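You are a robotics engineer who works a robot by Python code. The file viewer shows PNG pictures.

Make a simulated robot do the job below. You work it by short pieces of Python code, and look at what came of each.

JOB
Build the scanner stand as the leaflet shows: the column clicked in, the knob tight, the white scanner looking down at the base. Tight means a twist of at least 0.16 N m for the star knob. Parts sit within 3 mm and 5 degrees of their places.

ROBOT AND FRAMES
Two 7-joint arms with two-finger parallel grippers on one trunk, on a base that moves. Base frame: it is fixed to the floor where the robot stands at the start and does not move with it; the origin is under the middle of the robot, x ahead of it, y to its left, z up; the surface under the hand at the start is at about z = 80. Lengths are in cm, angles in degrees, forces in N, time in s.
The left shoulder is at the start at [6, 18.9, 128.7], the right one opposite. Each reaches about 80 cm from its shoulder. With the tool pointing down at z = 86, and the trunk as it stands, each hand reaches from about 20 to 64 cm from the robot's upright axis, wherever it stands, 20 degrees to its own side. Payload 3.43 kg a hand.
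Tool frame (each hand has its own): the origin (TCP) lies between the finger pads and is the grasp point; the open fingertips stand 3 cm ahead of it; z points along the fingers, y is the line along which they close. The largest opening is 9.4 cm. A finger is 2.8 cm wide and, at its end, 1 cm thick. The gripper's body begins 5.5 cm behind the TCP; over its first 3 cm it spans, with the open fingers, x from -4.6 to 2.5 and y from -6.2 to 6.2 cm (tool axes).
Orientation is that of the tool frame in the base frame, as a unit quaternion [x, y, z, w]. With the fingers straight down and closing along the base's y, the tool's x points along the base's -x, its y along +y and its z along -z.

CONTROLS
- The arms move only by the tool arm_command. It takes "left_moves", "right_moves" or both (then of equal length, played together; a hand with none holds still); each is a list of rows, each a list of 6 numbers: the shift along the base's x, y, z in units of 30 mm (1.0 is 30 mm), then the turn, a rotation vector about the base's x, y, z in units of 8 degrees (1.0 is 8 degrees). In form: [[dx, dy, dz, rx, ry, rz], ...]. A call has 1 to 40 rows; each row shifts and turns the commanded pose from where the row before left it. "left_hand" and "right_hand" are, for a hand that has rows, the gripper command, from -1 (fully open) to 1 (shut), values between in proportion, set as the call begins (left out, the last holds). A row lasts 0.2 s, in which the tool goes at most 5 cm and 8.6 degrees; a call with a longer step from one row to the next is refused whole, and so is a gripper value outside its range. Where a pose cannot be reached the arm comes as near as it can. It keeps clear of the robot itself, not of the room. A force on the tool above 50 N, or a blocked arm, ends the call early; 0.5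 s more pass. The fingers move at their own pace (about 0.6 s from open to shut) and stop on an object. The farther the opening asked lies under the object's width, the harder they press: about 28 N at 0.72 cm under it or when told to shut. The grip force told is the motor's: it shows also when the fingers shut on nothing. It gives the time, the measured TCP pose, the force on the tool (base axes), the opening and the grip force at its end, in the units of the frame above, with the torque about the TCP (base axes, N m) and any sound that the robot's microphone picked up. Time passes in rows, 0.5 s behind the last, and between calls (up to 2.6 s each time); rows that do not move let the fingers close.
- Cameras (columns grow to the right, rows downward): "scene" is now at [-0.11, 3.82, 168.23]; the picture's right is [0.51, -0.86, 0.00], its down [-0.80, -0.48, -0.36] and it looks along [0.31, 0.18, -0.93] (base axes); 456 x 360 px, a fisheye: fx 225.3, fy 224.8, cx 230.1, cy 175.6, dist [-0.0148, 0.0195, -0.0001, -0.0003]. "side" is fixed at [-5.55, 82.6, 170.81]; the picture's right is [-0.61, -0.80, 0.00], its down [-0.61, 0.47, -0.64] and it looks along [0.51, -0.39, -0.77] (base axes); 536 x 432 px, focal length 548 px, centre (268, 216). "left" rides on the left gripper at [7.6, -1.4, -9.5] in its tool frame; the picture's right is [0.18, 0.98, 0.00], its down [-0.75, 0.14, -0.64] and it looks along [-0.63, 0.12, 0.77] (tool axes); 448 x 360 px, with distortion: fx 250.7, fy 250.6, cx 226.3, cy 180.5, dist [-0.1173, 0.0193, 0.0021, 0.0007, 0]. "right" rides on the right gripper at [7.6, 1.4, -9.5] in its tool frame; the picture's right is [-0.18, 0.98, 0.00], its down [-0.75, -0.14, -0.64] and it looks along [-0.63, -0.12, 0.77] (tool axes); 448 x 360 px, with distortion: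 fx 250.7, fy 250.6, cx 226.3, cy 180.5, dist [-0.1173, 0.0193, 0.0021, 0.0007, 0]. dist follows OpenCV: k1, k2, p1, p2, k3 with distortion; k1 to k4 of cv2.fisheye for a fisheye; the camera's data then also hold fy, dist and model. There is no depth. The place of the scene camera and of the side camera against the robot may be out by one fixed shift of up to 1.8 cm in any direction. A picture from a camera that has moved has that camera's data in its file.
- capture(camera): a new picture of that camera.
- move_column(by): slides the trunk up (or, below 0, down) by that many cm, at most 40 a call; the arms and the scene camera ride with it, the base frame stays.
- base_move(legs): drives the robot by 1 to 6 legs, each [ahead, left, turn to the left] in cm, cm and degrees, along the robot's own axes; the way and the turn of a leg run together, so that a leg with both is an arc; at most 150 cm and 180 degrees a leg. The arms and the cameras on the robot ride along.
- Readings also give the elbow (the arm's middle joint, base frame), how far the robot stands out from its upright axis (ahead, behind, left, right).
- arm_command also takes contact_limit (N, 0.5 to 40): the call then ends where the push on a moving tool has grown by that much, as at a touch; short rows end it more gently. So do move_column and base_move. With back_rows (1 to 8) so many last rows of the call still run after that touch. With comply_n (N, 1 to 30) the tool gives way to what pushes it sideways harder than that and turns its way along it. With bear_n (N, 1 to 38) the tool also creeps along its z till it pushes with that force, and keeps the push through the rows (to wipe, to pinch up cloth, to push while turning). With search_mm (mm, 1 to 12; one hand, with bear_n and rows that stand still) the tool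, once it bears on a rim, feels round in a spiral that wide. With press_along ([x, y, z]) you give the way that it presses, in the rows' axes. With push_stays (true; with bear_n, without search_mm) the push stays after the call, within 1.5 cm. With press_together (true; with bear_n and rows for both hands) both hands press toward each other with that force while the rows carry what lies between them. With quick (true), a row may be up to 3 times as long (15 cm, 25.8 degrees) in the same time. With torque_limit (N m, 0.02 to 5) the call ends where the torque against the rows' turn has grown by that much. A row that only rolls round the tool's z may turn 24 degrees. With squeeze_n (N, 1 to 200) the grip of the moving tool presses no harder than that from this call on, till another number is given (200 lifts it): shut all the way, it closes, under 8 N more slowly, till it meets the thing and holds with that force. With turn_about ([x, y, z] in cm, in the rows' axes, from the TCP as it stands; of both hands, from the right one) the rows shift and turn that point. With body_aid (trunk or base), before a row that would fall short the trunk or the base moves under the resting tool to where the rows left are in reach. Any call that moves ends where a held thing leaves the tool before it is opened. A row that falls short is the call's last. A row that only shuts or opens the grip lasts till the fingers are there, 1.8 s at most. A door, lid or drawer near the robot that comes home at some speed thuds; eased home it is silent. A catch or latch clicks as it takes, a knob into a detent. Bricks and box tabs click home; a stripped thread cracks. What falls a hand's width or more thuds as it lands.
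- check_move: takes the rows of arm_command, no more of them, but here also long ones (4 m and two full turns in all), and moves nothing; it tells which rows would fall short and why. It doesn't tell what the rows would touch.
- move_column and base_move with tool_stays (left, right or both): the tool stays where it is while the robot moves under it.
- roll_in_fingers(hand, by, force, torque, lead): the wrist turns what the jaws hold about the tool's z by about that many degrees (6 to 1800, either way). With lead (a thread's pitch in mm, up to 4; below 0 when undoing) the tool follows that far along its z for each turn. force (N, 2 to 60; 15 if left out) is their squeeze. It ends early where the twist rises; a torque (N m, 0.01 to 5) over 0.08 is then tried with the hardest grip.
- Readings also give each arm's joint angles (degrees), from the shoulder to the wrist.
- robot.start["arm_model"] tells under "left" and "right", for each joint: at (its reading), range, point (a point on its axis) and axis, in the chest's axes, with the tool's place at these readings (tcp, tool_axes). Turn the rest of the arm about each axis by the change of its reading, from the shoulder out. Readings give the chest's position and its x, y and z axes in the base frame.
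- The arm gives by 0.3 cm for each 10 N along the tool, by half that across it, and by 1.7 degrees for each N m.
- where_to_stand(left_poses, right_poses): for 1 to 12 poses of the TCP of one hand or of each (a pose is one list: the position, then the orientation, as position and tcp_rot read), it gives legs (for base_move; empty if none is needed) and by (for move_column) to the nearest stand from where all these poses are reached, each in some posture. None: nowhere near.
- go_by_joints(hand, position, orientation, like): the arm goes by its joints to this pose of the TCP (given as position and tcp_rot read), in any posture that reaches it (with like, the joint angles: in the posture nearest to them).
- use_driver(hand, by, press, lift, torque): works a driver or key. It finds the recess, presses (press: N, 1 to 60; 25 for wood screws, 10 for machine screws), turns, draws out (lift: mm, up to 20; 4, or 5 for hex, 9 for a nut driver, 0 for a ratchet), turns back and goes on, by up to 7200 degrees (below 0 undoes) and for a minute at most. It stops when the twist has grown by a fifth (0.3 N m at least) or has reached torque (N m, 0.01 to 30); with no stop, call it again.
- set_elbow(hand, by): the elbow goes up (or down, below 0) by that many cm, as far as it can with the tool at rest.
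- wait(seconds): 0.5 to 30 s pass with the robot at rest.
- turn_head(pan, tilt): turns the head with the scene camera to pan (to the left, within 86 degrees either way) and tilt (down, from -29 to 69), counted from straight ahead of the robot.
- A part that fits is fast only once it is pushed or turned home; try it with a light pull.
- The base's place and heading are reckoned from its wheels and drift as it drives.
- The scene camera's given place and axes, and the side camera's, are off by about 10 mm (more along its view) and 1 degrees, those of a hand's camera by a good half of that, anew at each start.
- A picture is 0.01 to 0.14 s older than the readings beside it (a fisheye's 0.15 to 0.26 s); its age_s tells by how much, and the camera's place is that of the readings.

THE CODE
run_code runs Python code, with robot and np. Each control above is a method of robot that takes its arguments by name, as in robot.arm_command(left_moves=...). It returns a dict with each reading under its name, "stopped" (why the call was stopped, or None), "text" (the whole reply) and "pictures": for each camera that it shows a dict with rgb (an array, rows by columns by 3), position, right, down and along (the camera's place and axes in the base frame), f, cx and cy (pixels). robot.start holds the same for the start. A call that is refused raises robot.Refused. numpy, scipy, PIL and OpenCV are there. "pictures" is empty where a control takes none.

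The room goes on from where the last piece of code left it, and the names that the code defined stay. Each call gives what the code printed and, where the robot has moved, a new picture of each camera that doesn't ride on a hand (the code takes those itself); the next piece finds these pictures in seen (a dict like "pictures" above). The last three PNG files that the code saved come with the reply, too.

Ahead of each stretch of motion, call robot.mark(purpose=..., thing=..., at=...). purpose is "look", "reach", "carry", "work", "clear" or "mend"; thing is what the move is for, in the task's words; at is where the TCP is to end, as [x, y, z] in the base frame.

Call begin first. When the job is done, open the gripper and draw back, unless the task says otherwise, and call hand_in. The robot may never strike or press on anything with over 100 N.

Request:
begin()

```text
The code runs in /workdir/runs/start0.
time_s: 0.0
left_position: [6.96, 65.1, 110.66]
left_tcp_rot: [0.0, 1.0, -0.001, 0.0]
left_ft_force: [0.5, 0.0, 0.1]
left_moment: [0.02, -0.05, -0.03]
left_grip_width: 9.41
left_gripper_force: 0.2
left_joint angles: [88.8, 36.6, 17.2, 81.1, 0.0, 44.9, -88.8]
left_elbow: [6.44, 43.38, 147.95]
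right_position: [34.53, 5.4, 117.41]
right_tcp_rot: [0.0, 1.0, -0.001, 0.0]
right_ft_force: [0.5, 0.3, -0.4]
right_moment: [0.0, -0.01, -0.03]
right_grip_width: 9.39
right_gripper_force: 0.2
right_joint angles: [-40.2, 18.6, 13.1, 105.5, 0.1, 42.8, 40.1]
right_elbow: [18.67, -8.37, 155.59]
trunk travel left (down, up): [-85.9, 13.1]
robot x, y, heading: [-0.15, 0.03, -0.1]
stands out: [40.0, 23.0, 71.3, 27.9]
chest position: [0.09, 0.19, 128.75]
chest axes: [[1.0, 0.0, -0.0003], [0.0, 1.0, -0.0021], [0.0003, 0.0021, 1.0]]
head pan, tilt: [30.8, 68.8]
at 0 s; pictures: scene, side
```

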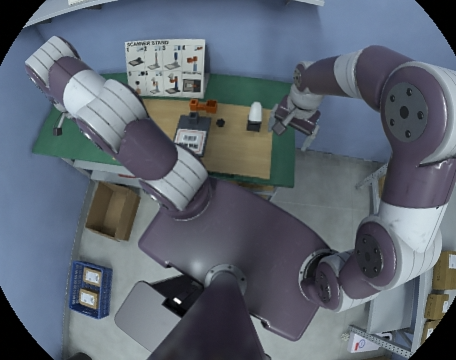

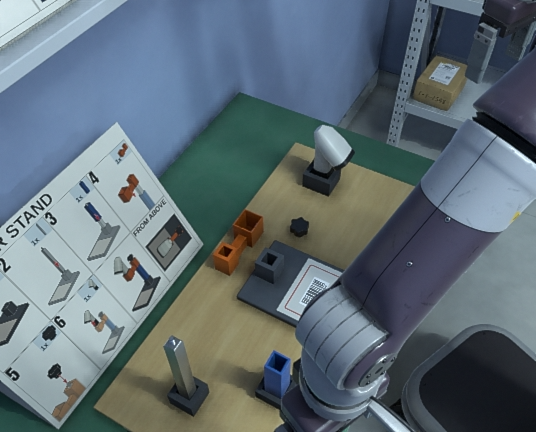

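```python
from PIL import Image
import cv2
print(robot.start.keys())
print(robot.start['arm_model'])
P={}
for c in ['scene','side','left','right']:
    r=robot.capture(camera=c)
    P[c]=r['pictures'][c]
    print(c,{k:v for k,v in P[c].items() if k!='rgb'})
def save(p,name,s=2,box=None):
    im=Image.fromarray(p['rgb'] if isinstance(p,dict) else p)
    if box: im=im.crop(box)
    im=im.resize((int(im.width*s),int(im.height*s)),Image.LANCZOS); im.save(name)
save(P['scene'],'a.png',6,(110,25,290,185))
save(P['side'],'b.png',3)
save(np.hstack([P['left']['rgb'],P['right']['rgb']]),'c.png',2)
```

```text
dict_keys(['stopped', 'text', 'time_s', 'left_position', 'left_tcp_rot', 'left_ft_force', 'left_moment', 'left_grip_width', 'left_gripper_force', 'left_joint angles', 'left_elbow', 'right_position', 'right_tcp_rot', 'right_ft_force', 'right_moment', 'right_grip_width', 'right_gripper_force', 'right_joint angles', 'right_elbow', 'trunk travel left (down, up)', 'robot x, y, heading', 'stands out', 'chest position', 'chest axes', 'head pan, tilt', 'pictures', 'arm_model'])
{'left': {'at': [88.81, 36.65, 17.21, 81.14, -0.03, 44.93, -88.78], 'range': [[-129.0, 129.0], [-18.0, 155.0], [-26.0, 95.0], [2.0, 147.0], [-164.0, 164.0], [-115.0, 55.0], [-172.0, 172.0]], 'point': [[5.96, 18.64, -9.92], [5.96, 18.62, 0.08], [6.15, 28.07, 12.84], [6.46, 42.92, 19.43], [6.64, 51.49, 15.78], [6.91, 64.52, 2.8], [6.91, 64.55, -4.2]], 'axis': [[-0.0003, -0.0021, 1.0], [-0.9998, 0.0208, -0.0003], [-0.9998, 0.0208, -0.0003], [-0.9998, 0.0208, -0.0003], [-0.015, -0.7084, 0.7056], [-0.9998, 0.0212, 0.0001], [0.0, -0.0033, 1.0]], 'slides': [False, False, False, False, False, False, False], 'tcp': [6.91, 64.59, -17.7], 'tool_axes': [[-1.0, 0.0, 0.0], [0.0, 1.0, 0.0033], [0.0, 0.0033, -1.0]]}, 'right':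 {'at': [-40.15, 18.63, 13.06, 105.51, 0.07, 42.76, 40.1], 'range': [[-129.0, 129.0], [-18.0, 155.0], [-26.0, 95.0], [2.0, 147.0], [-164.0, 164.0], [-115.0, 55.0], [-172.0, 172.0]], 'point': [[5.96, -19.13, -10.0], [5.96, -19.15, 0.0], [9.83, -15.91, 15.05], [18.46, -8.65, 26.76], [24.9, -3.21, 22.78], [34.46, 4.88, 9.3], [34.46, 4.9, 2.3]], 'axis': [[0.0003, 0.0021, -1.0], [-0.6448, 0.7644, 0.0014], [-0.6448, 0.7644, 0.0014], [-0.6448, 0.7644, 0.0014], [0.5196, 0.4396, -0.7326], [-0.6441, 0.7649, 0.0021], [0.0004, 0.0032, -1.0]], 'slides': [False, False, False, False, False, False, False], 'tcp': [34.46, 4.94, -11.19], 'tool_axes': [[-1.0, 0.0, -0.0004], [0.0, 1.0, 0.0032], [0.0004, 0.0032, -1.0]]}}
scene {'position': array([-1.1000e-01,  3.8200e+00,  1.6823e+02]), 'right': array([ 0.5114, -0.8594,  0.0016]), 'down': array([-0.8011, -0.4774, -0.3611]), 'along': array([ 0.3111,  0.1834, -0.9325]), 'f': 225.3, 'cx': 230.1, 'cy': 175.6, 'fy': 224.8, 'dist': array([-0.0148,  0.0195, -0.0001, -0.0003]), 'model': 'fisheye', 'age_s': 0.164}
side {'position': array([ -5.55,  82.6 , 170.81]), 'right': array([-0.6065, -0.7951,  0.    ]), 'down': array([-0.6116,  0.4666, -0.6389]), 'along': array([ 0.508 , -0.3875, -0.7693]), 'f': 548.1, 'cx': 268.0, 'cy': 216.0, 'age_s': 0.09}
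left {'position': array([ -0.6 ,  63.68, 119.96]), 'right': array([-0.1852,  0.9827, -0.0022]), 'down': array([0.7529, 0.1433, 0.6423]), 'along': array([ 0.6315,  0.1173, -0.7665]), 'f': 250.7, 'cx': 226.3, 'cy': 180.5, 'fy': 250.6, 'dist': array([-0.1173,  0.0193,  0.0021,  0.0007,  0.    ]), 'model': 'radial', 'age_s': 0.047}
right {'position': array([ 26.99,   6.86, 126.75]), 'right': array([ 0.1832,  0.9831, -0.    ]), 'down': array([ 0.7531, -0.1403,  0.6428]), 'along': array([ 0.6319, -0.1177, -0.766 ]), 'f': 250.7, 'cx': 226.3, 'cy': 180.5, 'fy': 250.6, 'dist': array([-0.1173,  0.0193,  0.0021,  0.0007,  0.    ]), 'model': 'radial', 'age_s': 0.021}
at 0 s; pictures: a.png, b.png, c.png
```

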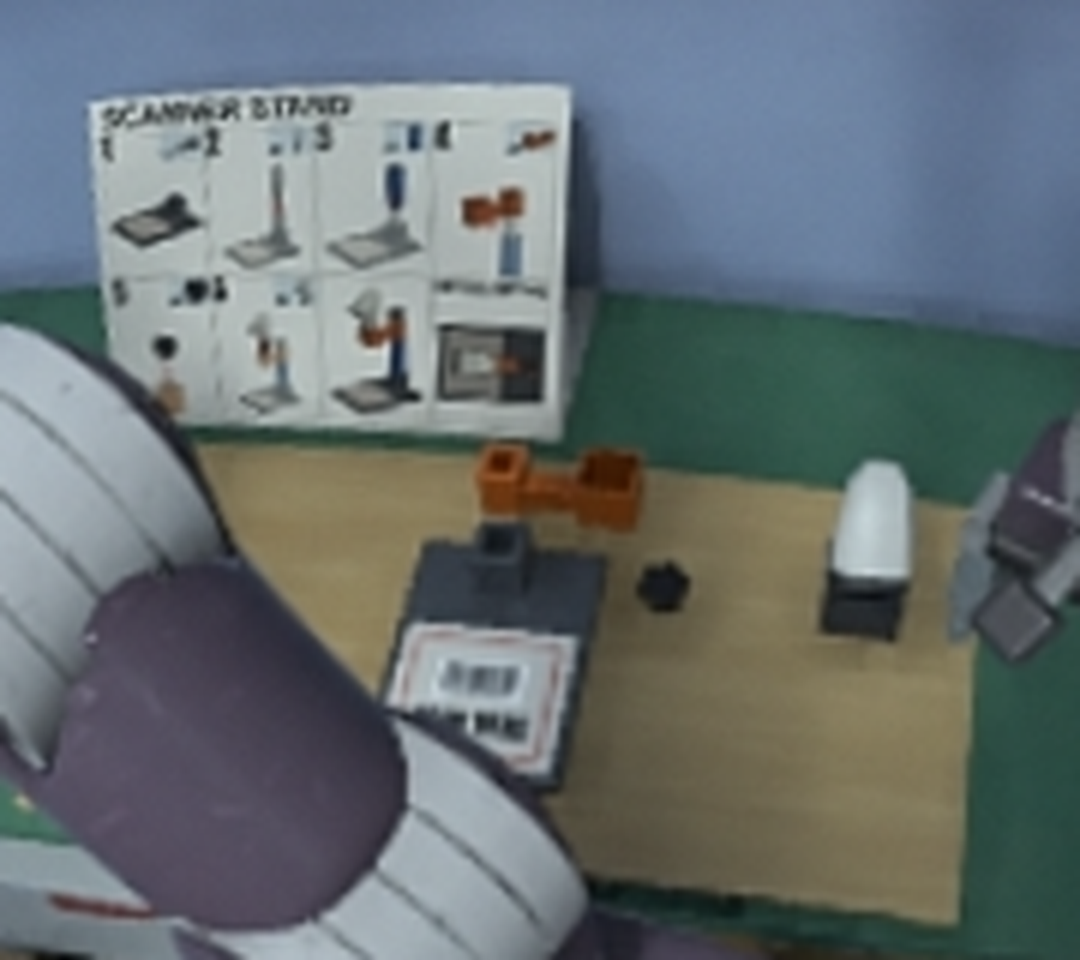

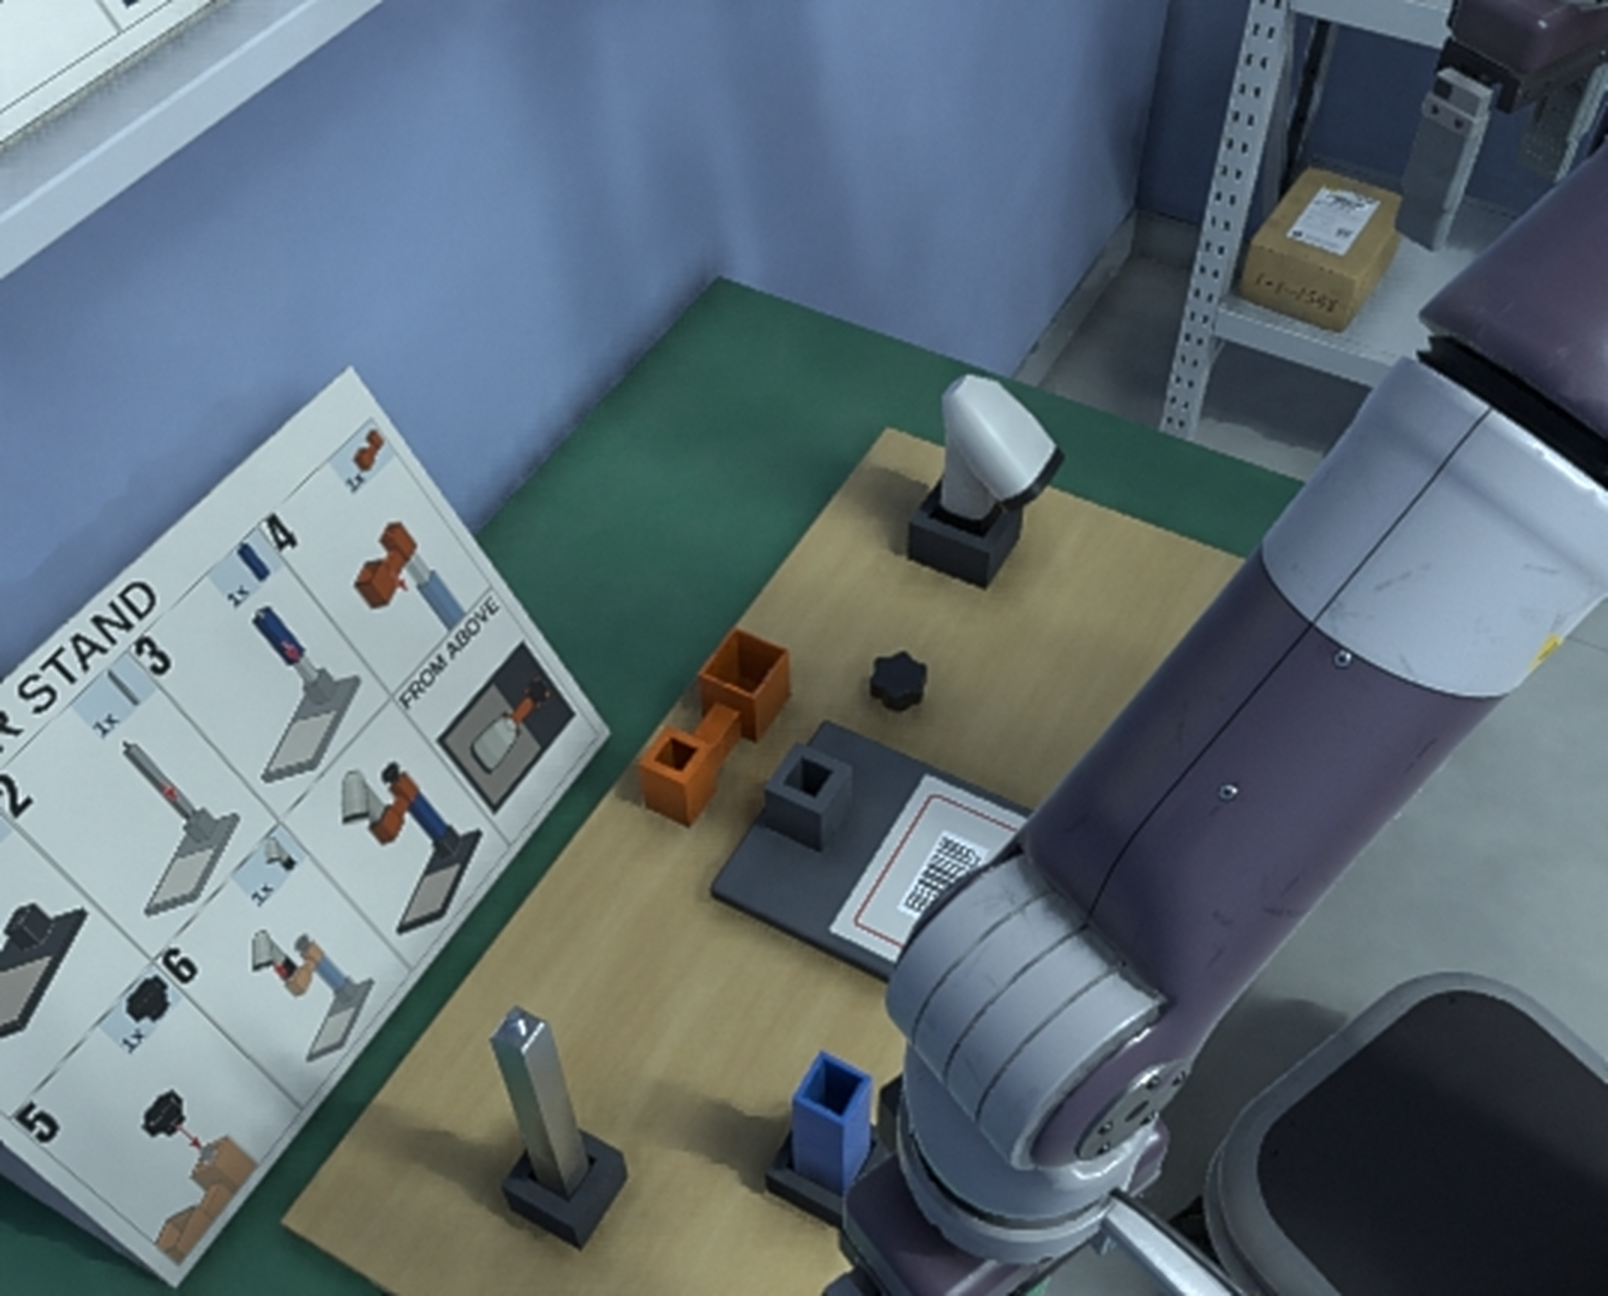

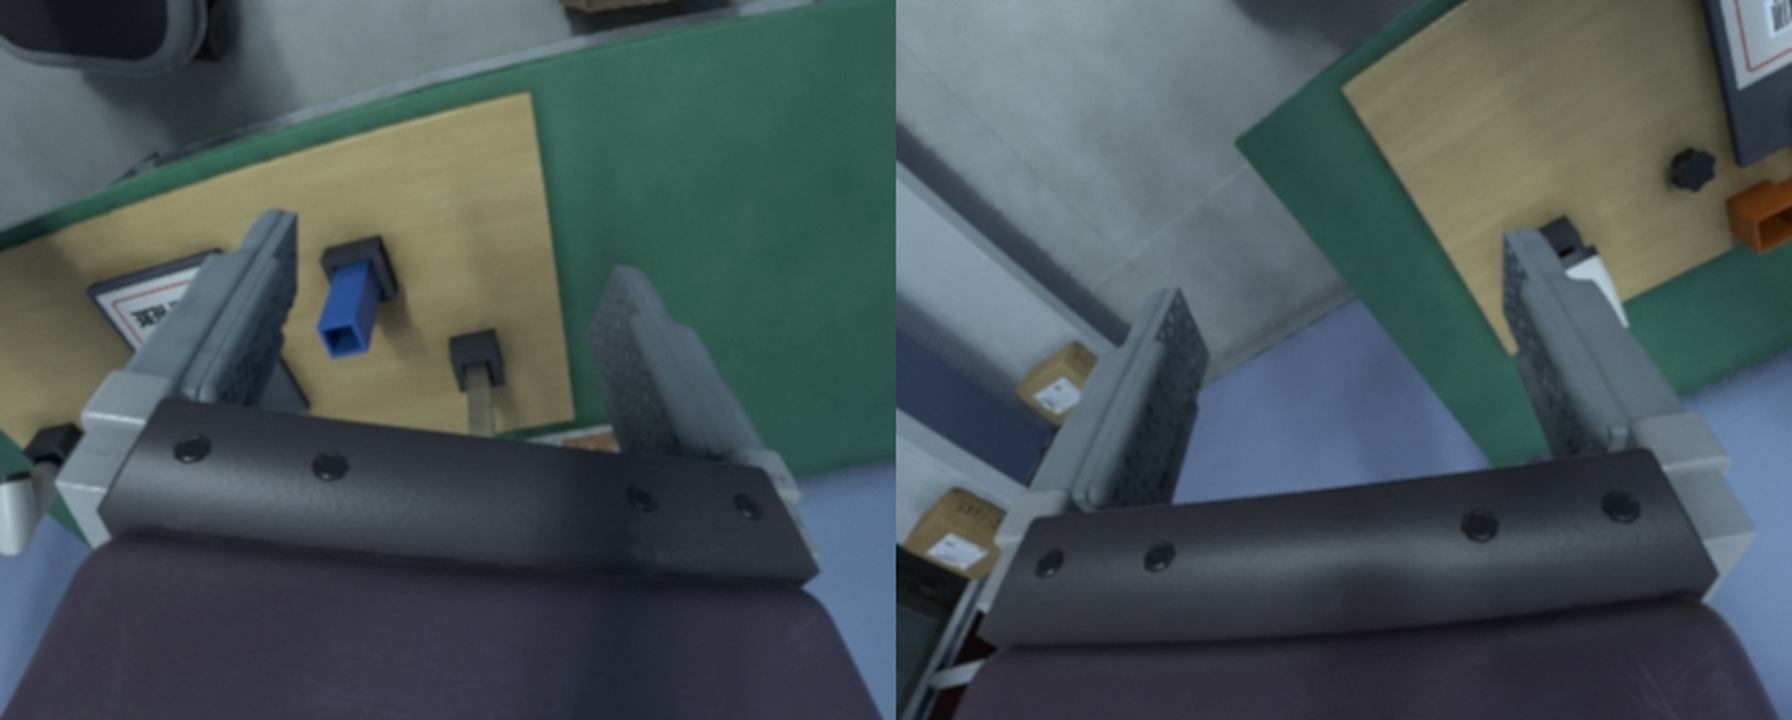

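```python
from scipy.spatial.transform import Rotation as Rot
np.set_printoptions(precision=2,suppress=True,linewidth=150)
def cap(c,n=4):
    ps=[robot.capture(camera=c)['pictures'][c] for i in range(n)]
    p=dict(ps[-1]); p['rgb']=np.clip(np.mean([q['rgb'].astype(float) for q in ps],0)+.5,0,255).astype(np.uint8)
    return p
def KK(p): return np.array([[p['f'],0,p['cx']],[0,p.get('fy',p['f']),p['cy']],[0,0,1.]])
def RR(p):
    M=np.array([p['right'],p['down'],p['along']],float)
    u,s,vt=np.linalg.svd(M); return u@vt
def ray(p,uv):
    uv=np.array(uv,float).reshape(-1,1,2)
    if p.get('model')=='fisheye': n=cv2.fisheye.undistortPoints(uv,KK(p),np.array(p['dist'],float))
    elif 'dist' in p: n=cv2.undistortPointsIter(uv,KK(p),np.array(p['dist'],float),None,None,(3,50,1e-9))
    else: n=cv2.undistortPoints(uv,KK(p),None)
    n=n.reshape(-1,2); d=np.c_[n,np.ones(len(n))]@RR(p)
    return d/np.linalg.norm(d,axis=1)[:,None]
def proj(p,X):
    X=np.array(X,float).reshape(-1,3); c=(X-p['position'])@RR(p).T
    x=c[:,0]/c[:,2]; y=c[:,1]/c[:,2]
    if p.get('model')=='fisheye':
        r=np.hypot(x,y)+1e-12; t=np.arctan(r); k=p['dist']; s=t*(1+k[0]*t**2+k[1]*t**4+k[2]*t**6+k[3]*t**8)/r; x,y=x*s,y*s
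    elif 'dist' in p:
        k1,k2,p1,p2,k3=p['dist']; r2=x*x+y*y; s=1+k1*r2+k2*r2**2+k3*r2**3
        x,y=x*s+2*p1*x*y+p2*(r2+2*x*x), y*s+p1*(r2+2*y*y)+2*p2*x*y
    return np.c_[x*p['f']+p['cx'],y*p.get('fy',p['f'])+p['cy']]
def onz(p,uv,z):
    d=ray(p,uv); t=(z-p['position'][2])/d[:,2]; return p['position']+d*t[:,None]
def tri(obs):
    A=np.zeros((3,3));b=np.zeros(3)
    for p,uv in obs:
        d=ray(p,uv)[0]; M=np.eye(3)-np.outer(d,d); A+=M; b+=M@p['position']
    X=np.linalg.solve(A,b)
    return X,[float(np.round(np.linalg.norm(np.cross(X-p['position'],ray(p,uv)[0])),2)) for p,uv in obs]
from PIL import ImageDraw
def zoom(p,name,box,s=6,pts=None,segs=None,gain=1.0,gam=1.0,step=10):
    a=p['rgb'].astype(float)/255; a=np.clip(gain*a**gam,0,1); 
    im=Image.fromarray((a*255).astype(np.uint8)).crop(box); im=im.resize((im.width*s,im.height*s),Image.BICUBIC)
    d=ImageDraw.Draw(im); T=lambda u,v:((u-box[0]+.5)*s,(v-box[1]+.5)*s)
    for u in range((box[0]//step+1)*step,box[2],step):
        x=T(u,0)[0]; d.line([(x,0),(x,8)],fill=(255,255,0)); d.text((x-8,9),str(u),fill=(255,255,0))
    for v in range((box[1]//step+1)*step,box[3],step):
        y=T(0,v)[1]; d.line([(0,y),(8,y)],fill=(255,255,0)); d.text((10,y-5),str(v),fill=(255,255,0))
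    if pts is not None:
        for u,v in pts:
            x,y=T(u,v); d.ellipse([x-2,y-2,x+2,y+2],fill=(255,0,0))
    if segs is not None:
        for a_,b_ in segs:
            L=proj(p,np.linspace(a_,b_,8)); d.line([T(*q) for q in L],fill=(0,255,0))
    if name: im.save(name)
    return im
S0={c:cap(c,8) for c in ['scene','side','left','right']}
# rectify leaflet
src=np.float32([[116.5,122],[203,244],[58.5,428]])
p=S0['side']
bl=onz(p,[58.5,428],80)[0]; br=onz(p,[203,244],80)[0]; print(bl,br)
print(onz(p,[[94,407],[295.5,143]],80))
print(tri([(S0['side'],[116.5,122]),(S0['scene'],[110+570/6,25+87/6])]))
print(tri([(S0['side'],[203,244]),(S0['scene'],[110+560/6,25+440/6])]))
zoom(p,'a.png',(0,110,210,300),6)
zoom(p,'b.png',(0,250,190,432),6)
```

```text
[39.41 91.26 80.  ] [56.58 52.1  80.  ]
[[39.07 85.12 80.  ]
 [68.65 17.63 80.  ]]
(array([ 69.94,  58.79, 107.99]), [0.75, 0.75])
(array([55.92, 52.82, 82.64]), [0.94, 0.94])
at 0 s; pictures: a.png, b.png
```

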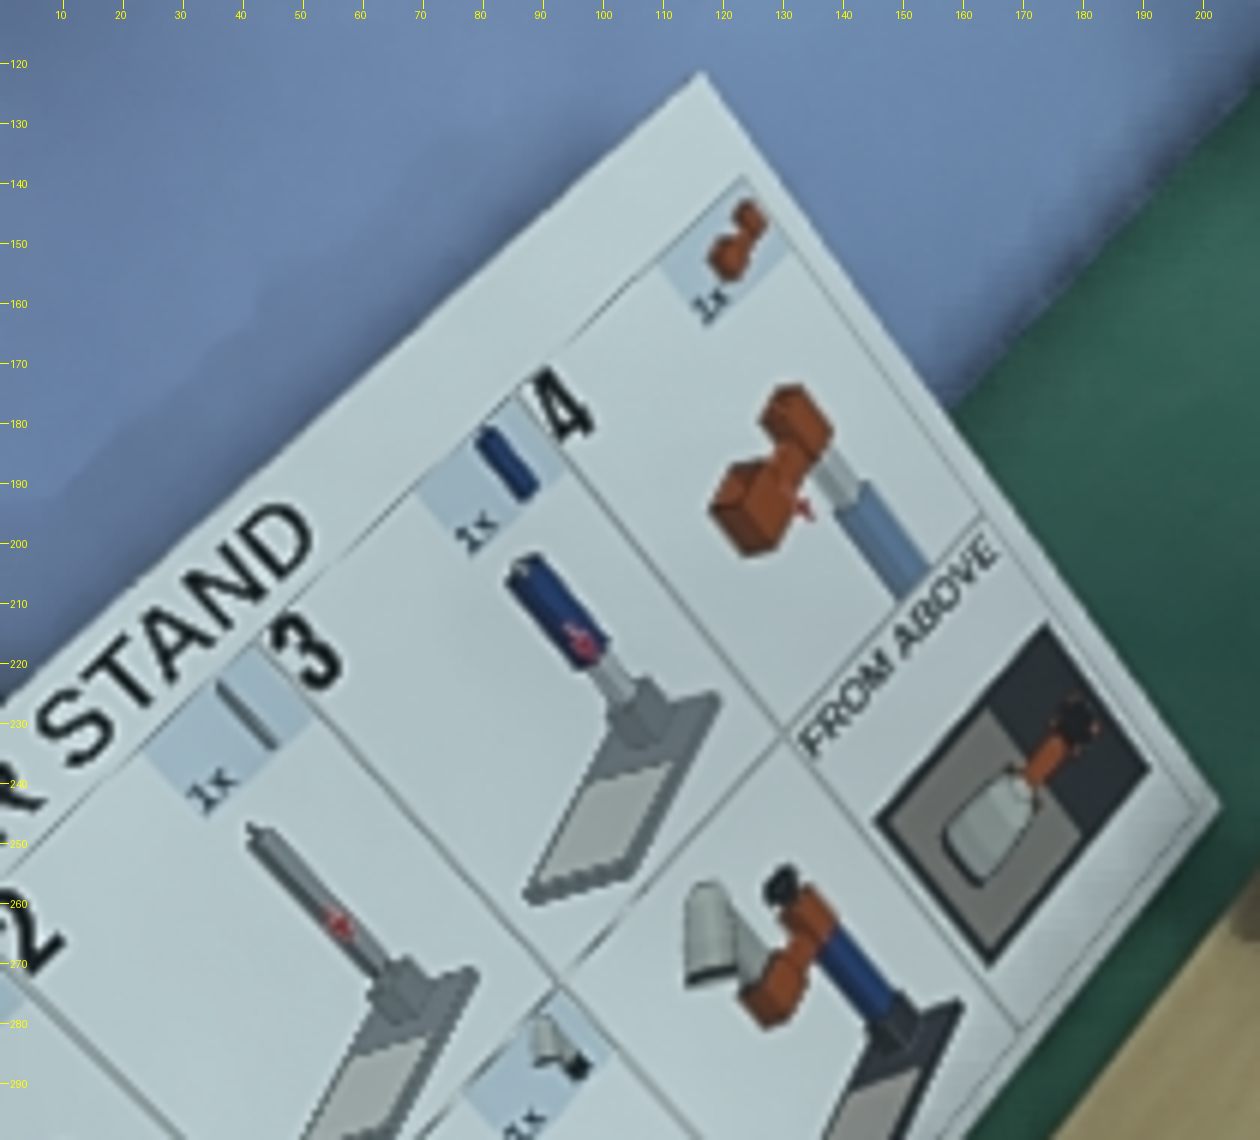

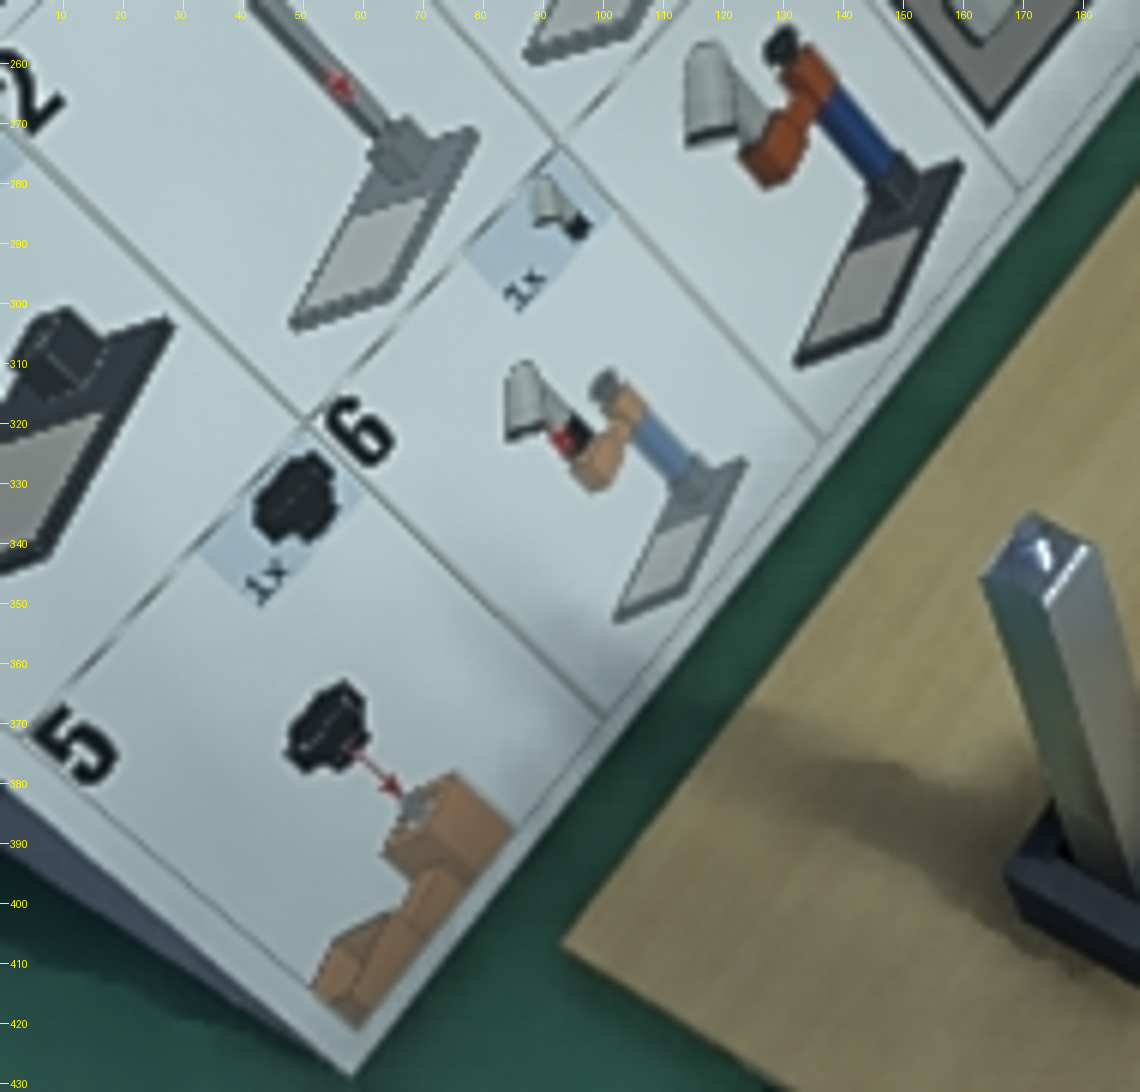

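```python
p=S0['side']
# leaflet plane homography from grid crossings
srcp=np.float32([[203,244],[58,428.5],[116.5,121.5],[92.7,273.5],[51,319.5],[130,232.5]])
# find top-left by 3D
bl=onz(p,[58,428.5],80)[0]; br=onz(p,[203,244],80)[0]
u=(br-bl)/np.linalg.norm(br-bl); d=ray(p,[116.5,121.5])[0]; t=((br-p['position'])@u)/(d@u); tr=p['position']+t*d; tl=bl+tr-br; print(tr,tl,np.linalg.norm(tr-br),np.linalg.norm(br-bl))
W,H=1500,1060
Hm=cv2.getPerspectiveTransform(proj(p,[tl,tr,br,bl]).astype(np.float32),np.float32([[0,0],[W,0],[W,H],[0,H]]))
Image.fromarray(cv2.warpPerspective(p['rgb'],Hm,(W,H),flags=cv2.INTER_LANCZOS4)).save('a.png')
zoom(p,'b.png',(200,110,370,330),6,gam=.7)
zoom(p,'c.png',(150,320,310,425),8,gam=.7)
```

```text
[ 70.82  58.33 106.36] [ 53.63  97.59 106.36] 30.605891271489106 42.85811119242481
at 0 s; pictures: a.png, b.png, c.png
```

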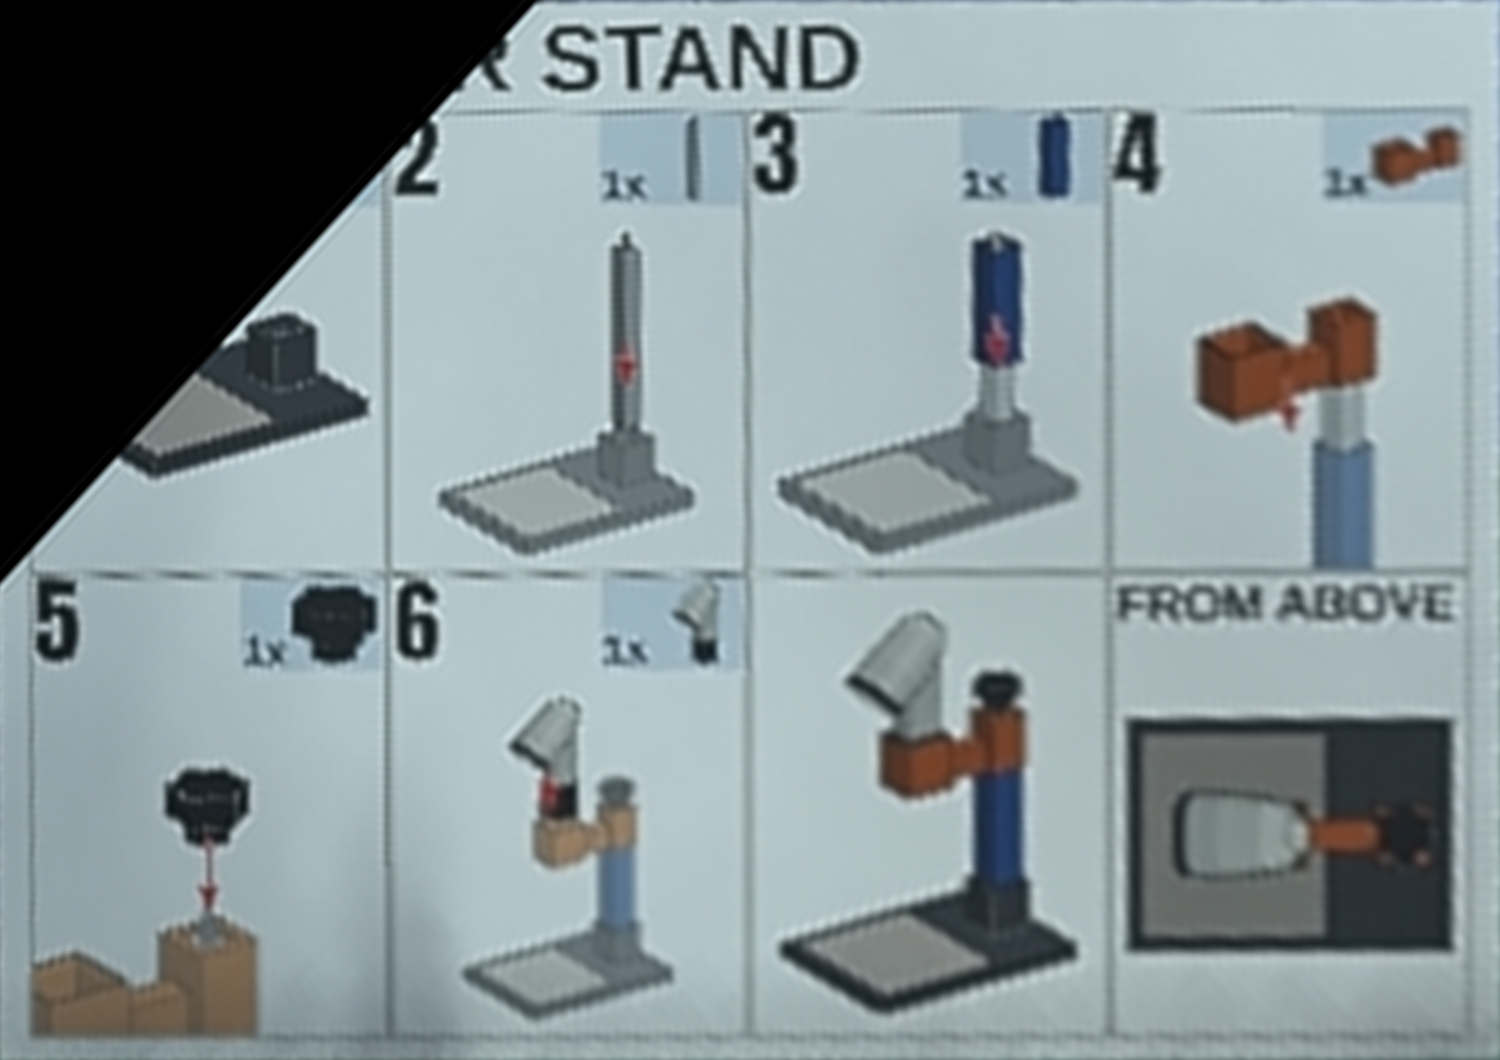

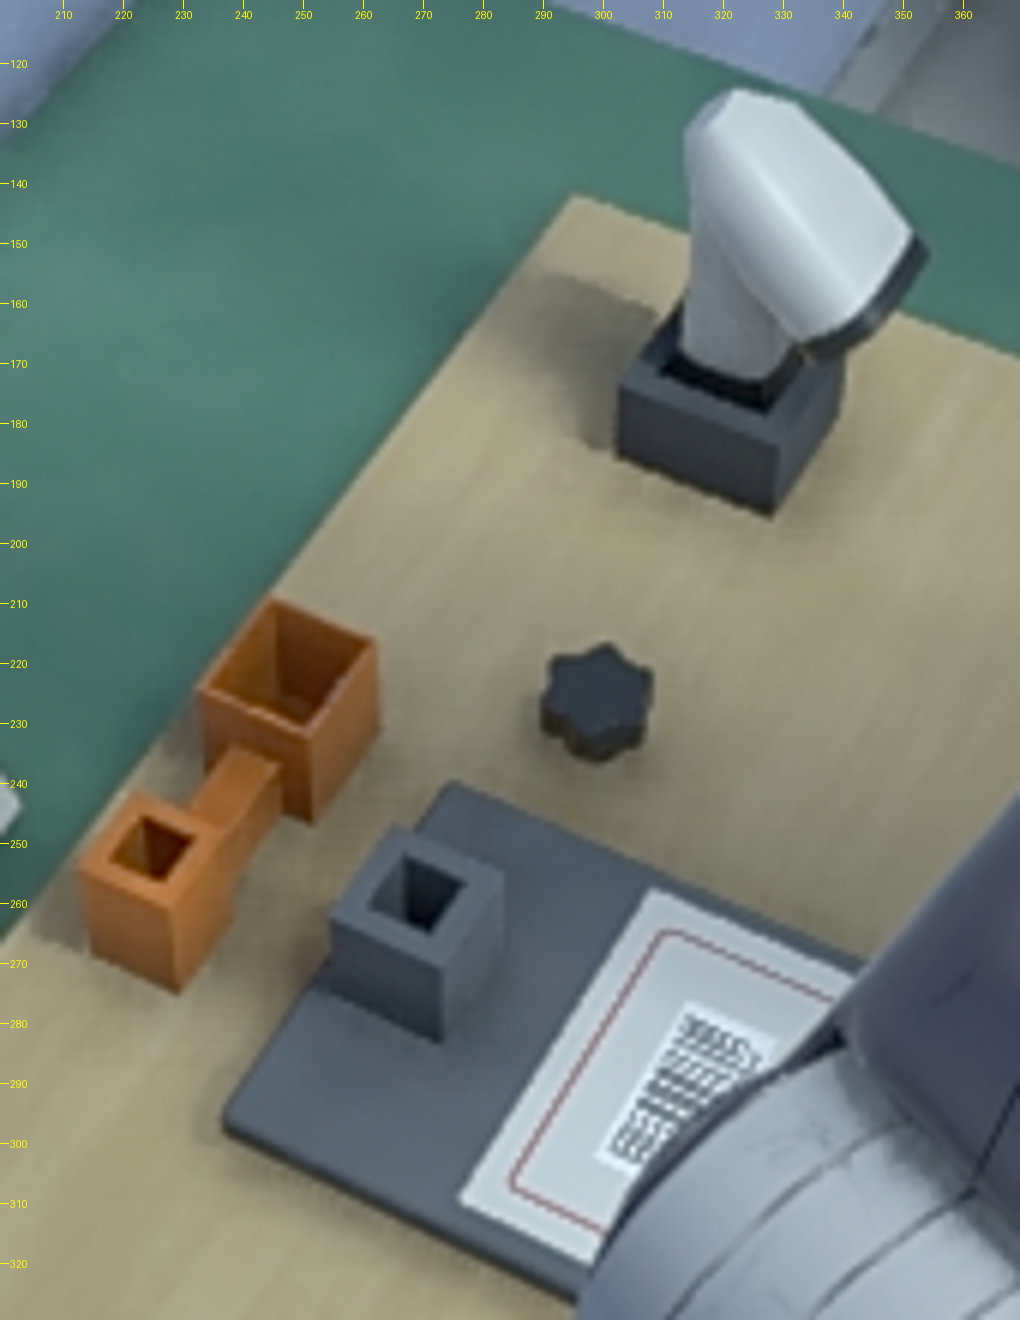

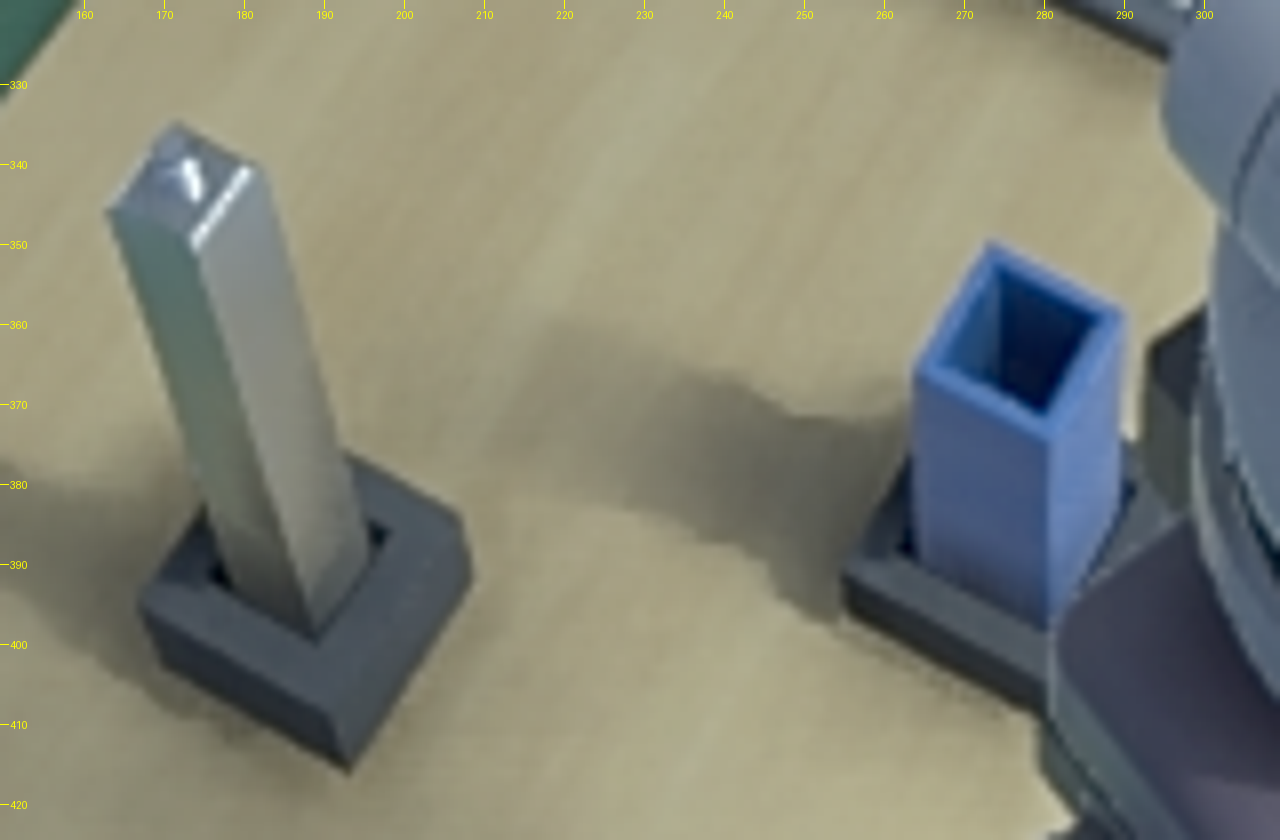

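```python
zoom(S0['left'],'a.png',(140,100,300,230),8,gam=.7)
zoom(S0['right'],'b.png',(280,0,448,190),6,gam=.7)
zoom(S0['left'],'c.png',(0,30,280,290),4,gam=.7)
```

```text
at 0 s; pictures: a.png, b.png, c.png
```

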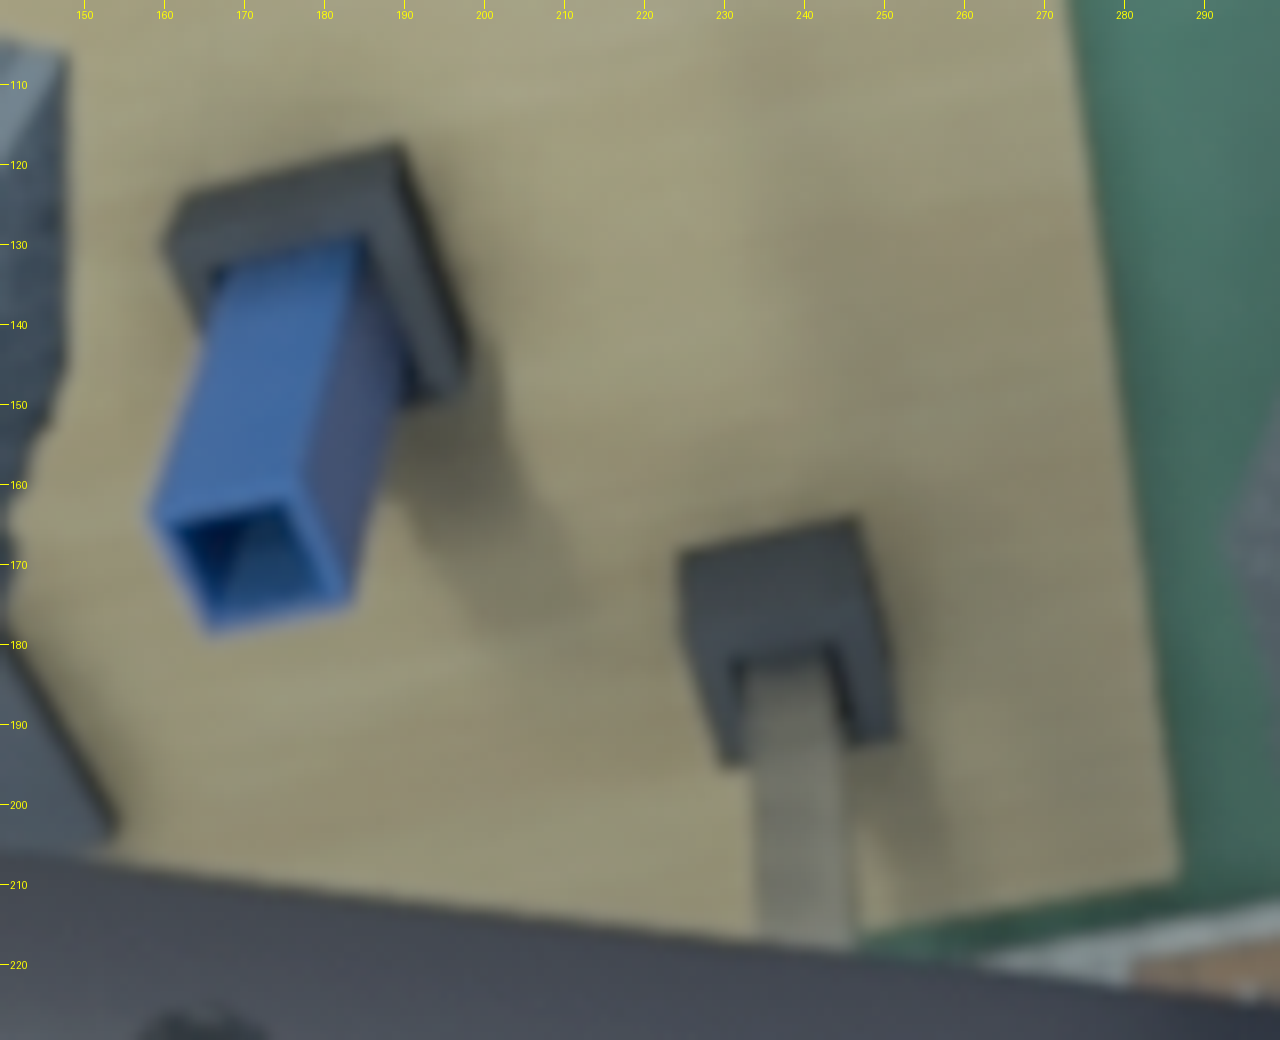

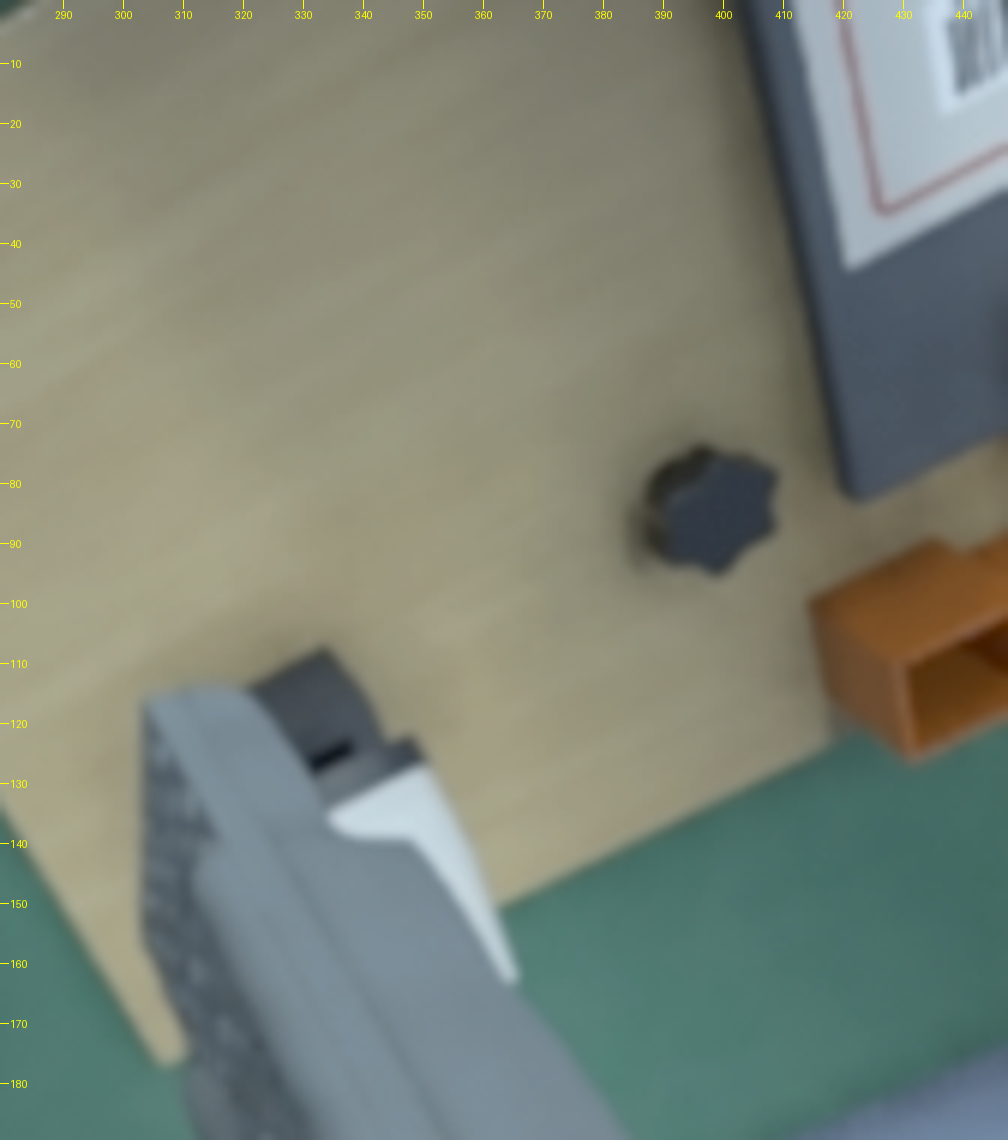

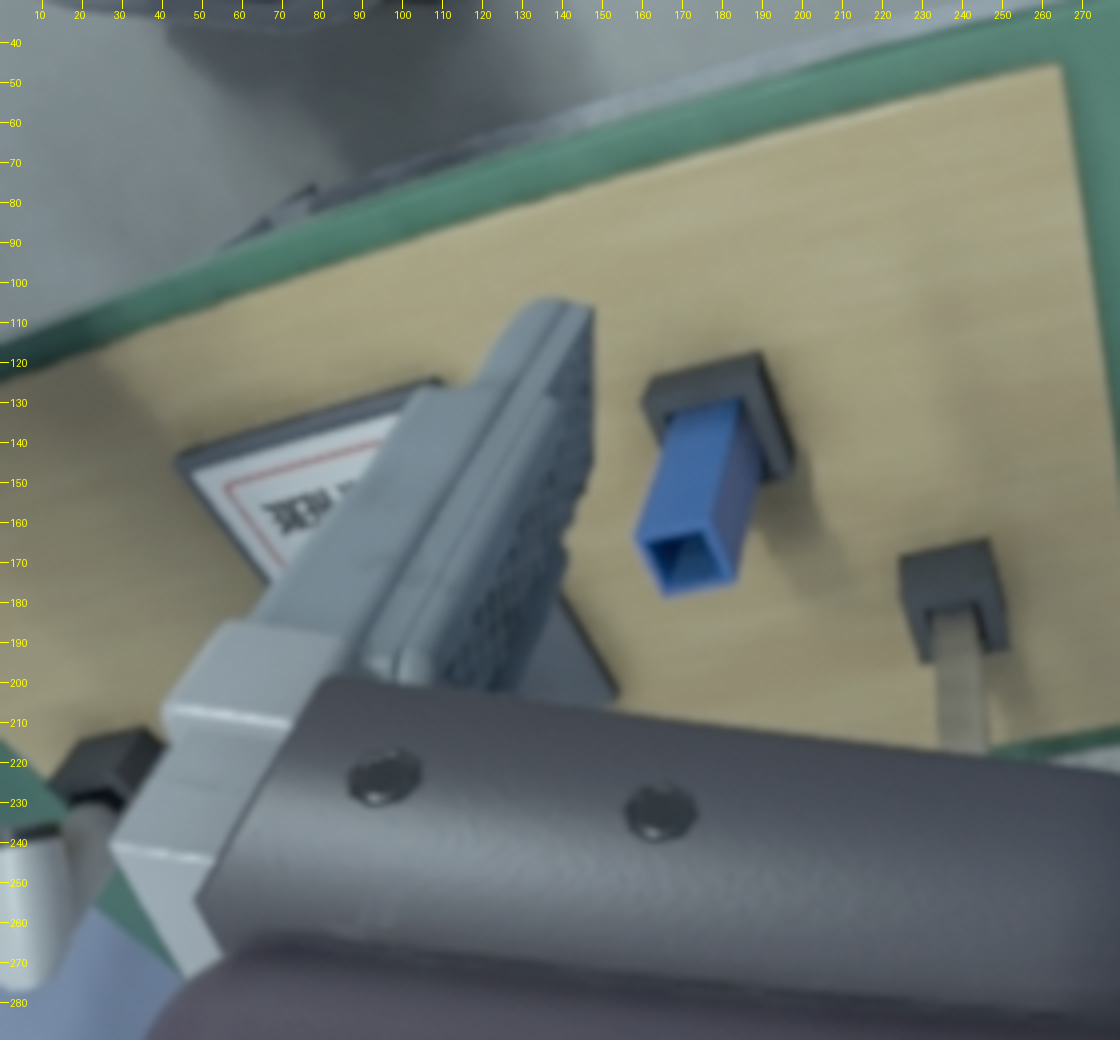

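```python
zoom(S0['scene'],'a.png',(165,90,305,195),9,gam=.7)
zoom(S0['right'],'b.png',(150,0,300,100),7,gam=.7)
```

```text
at 0 s; pictures: a.png, b.png
```

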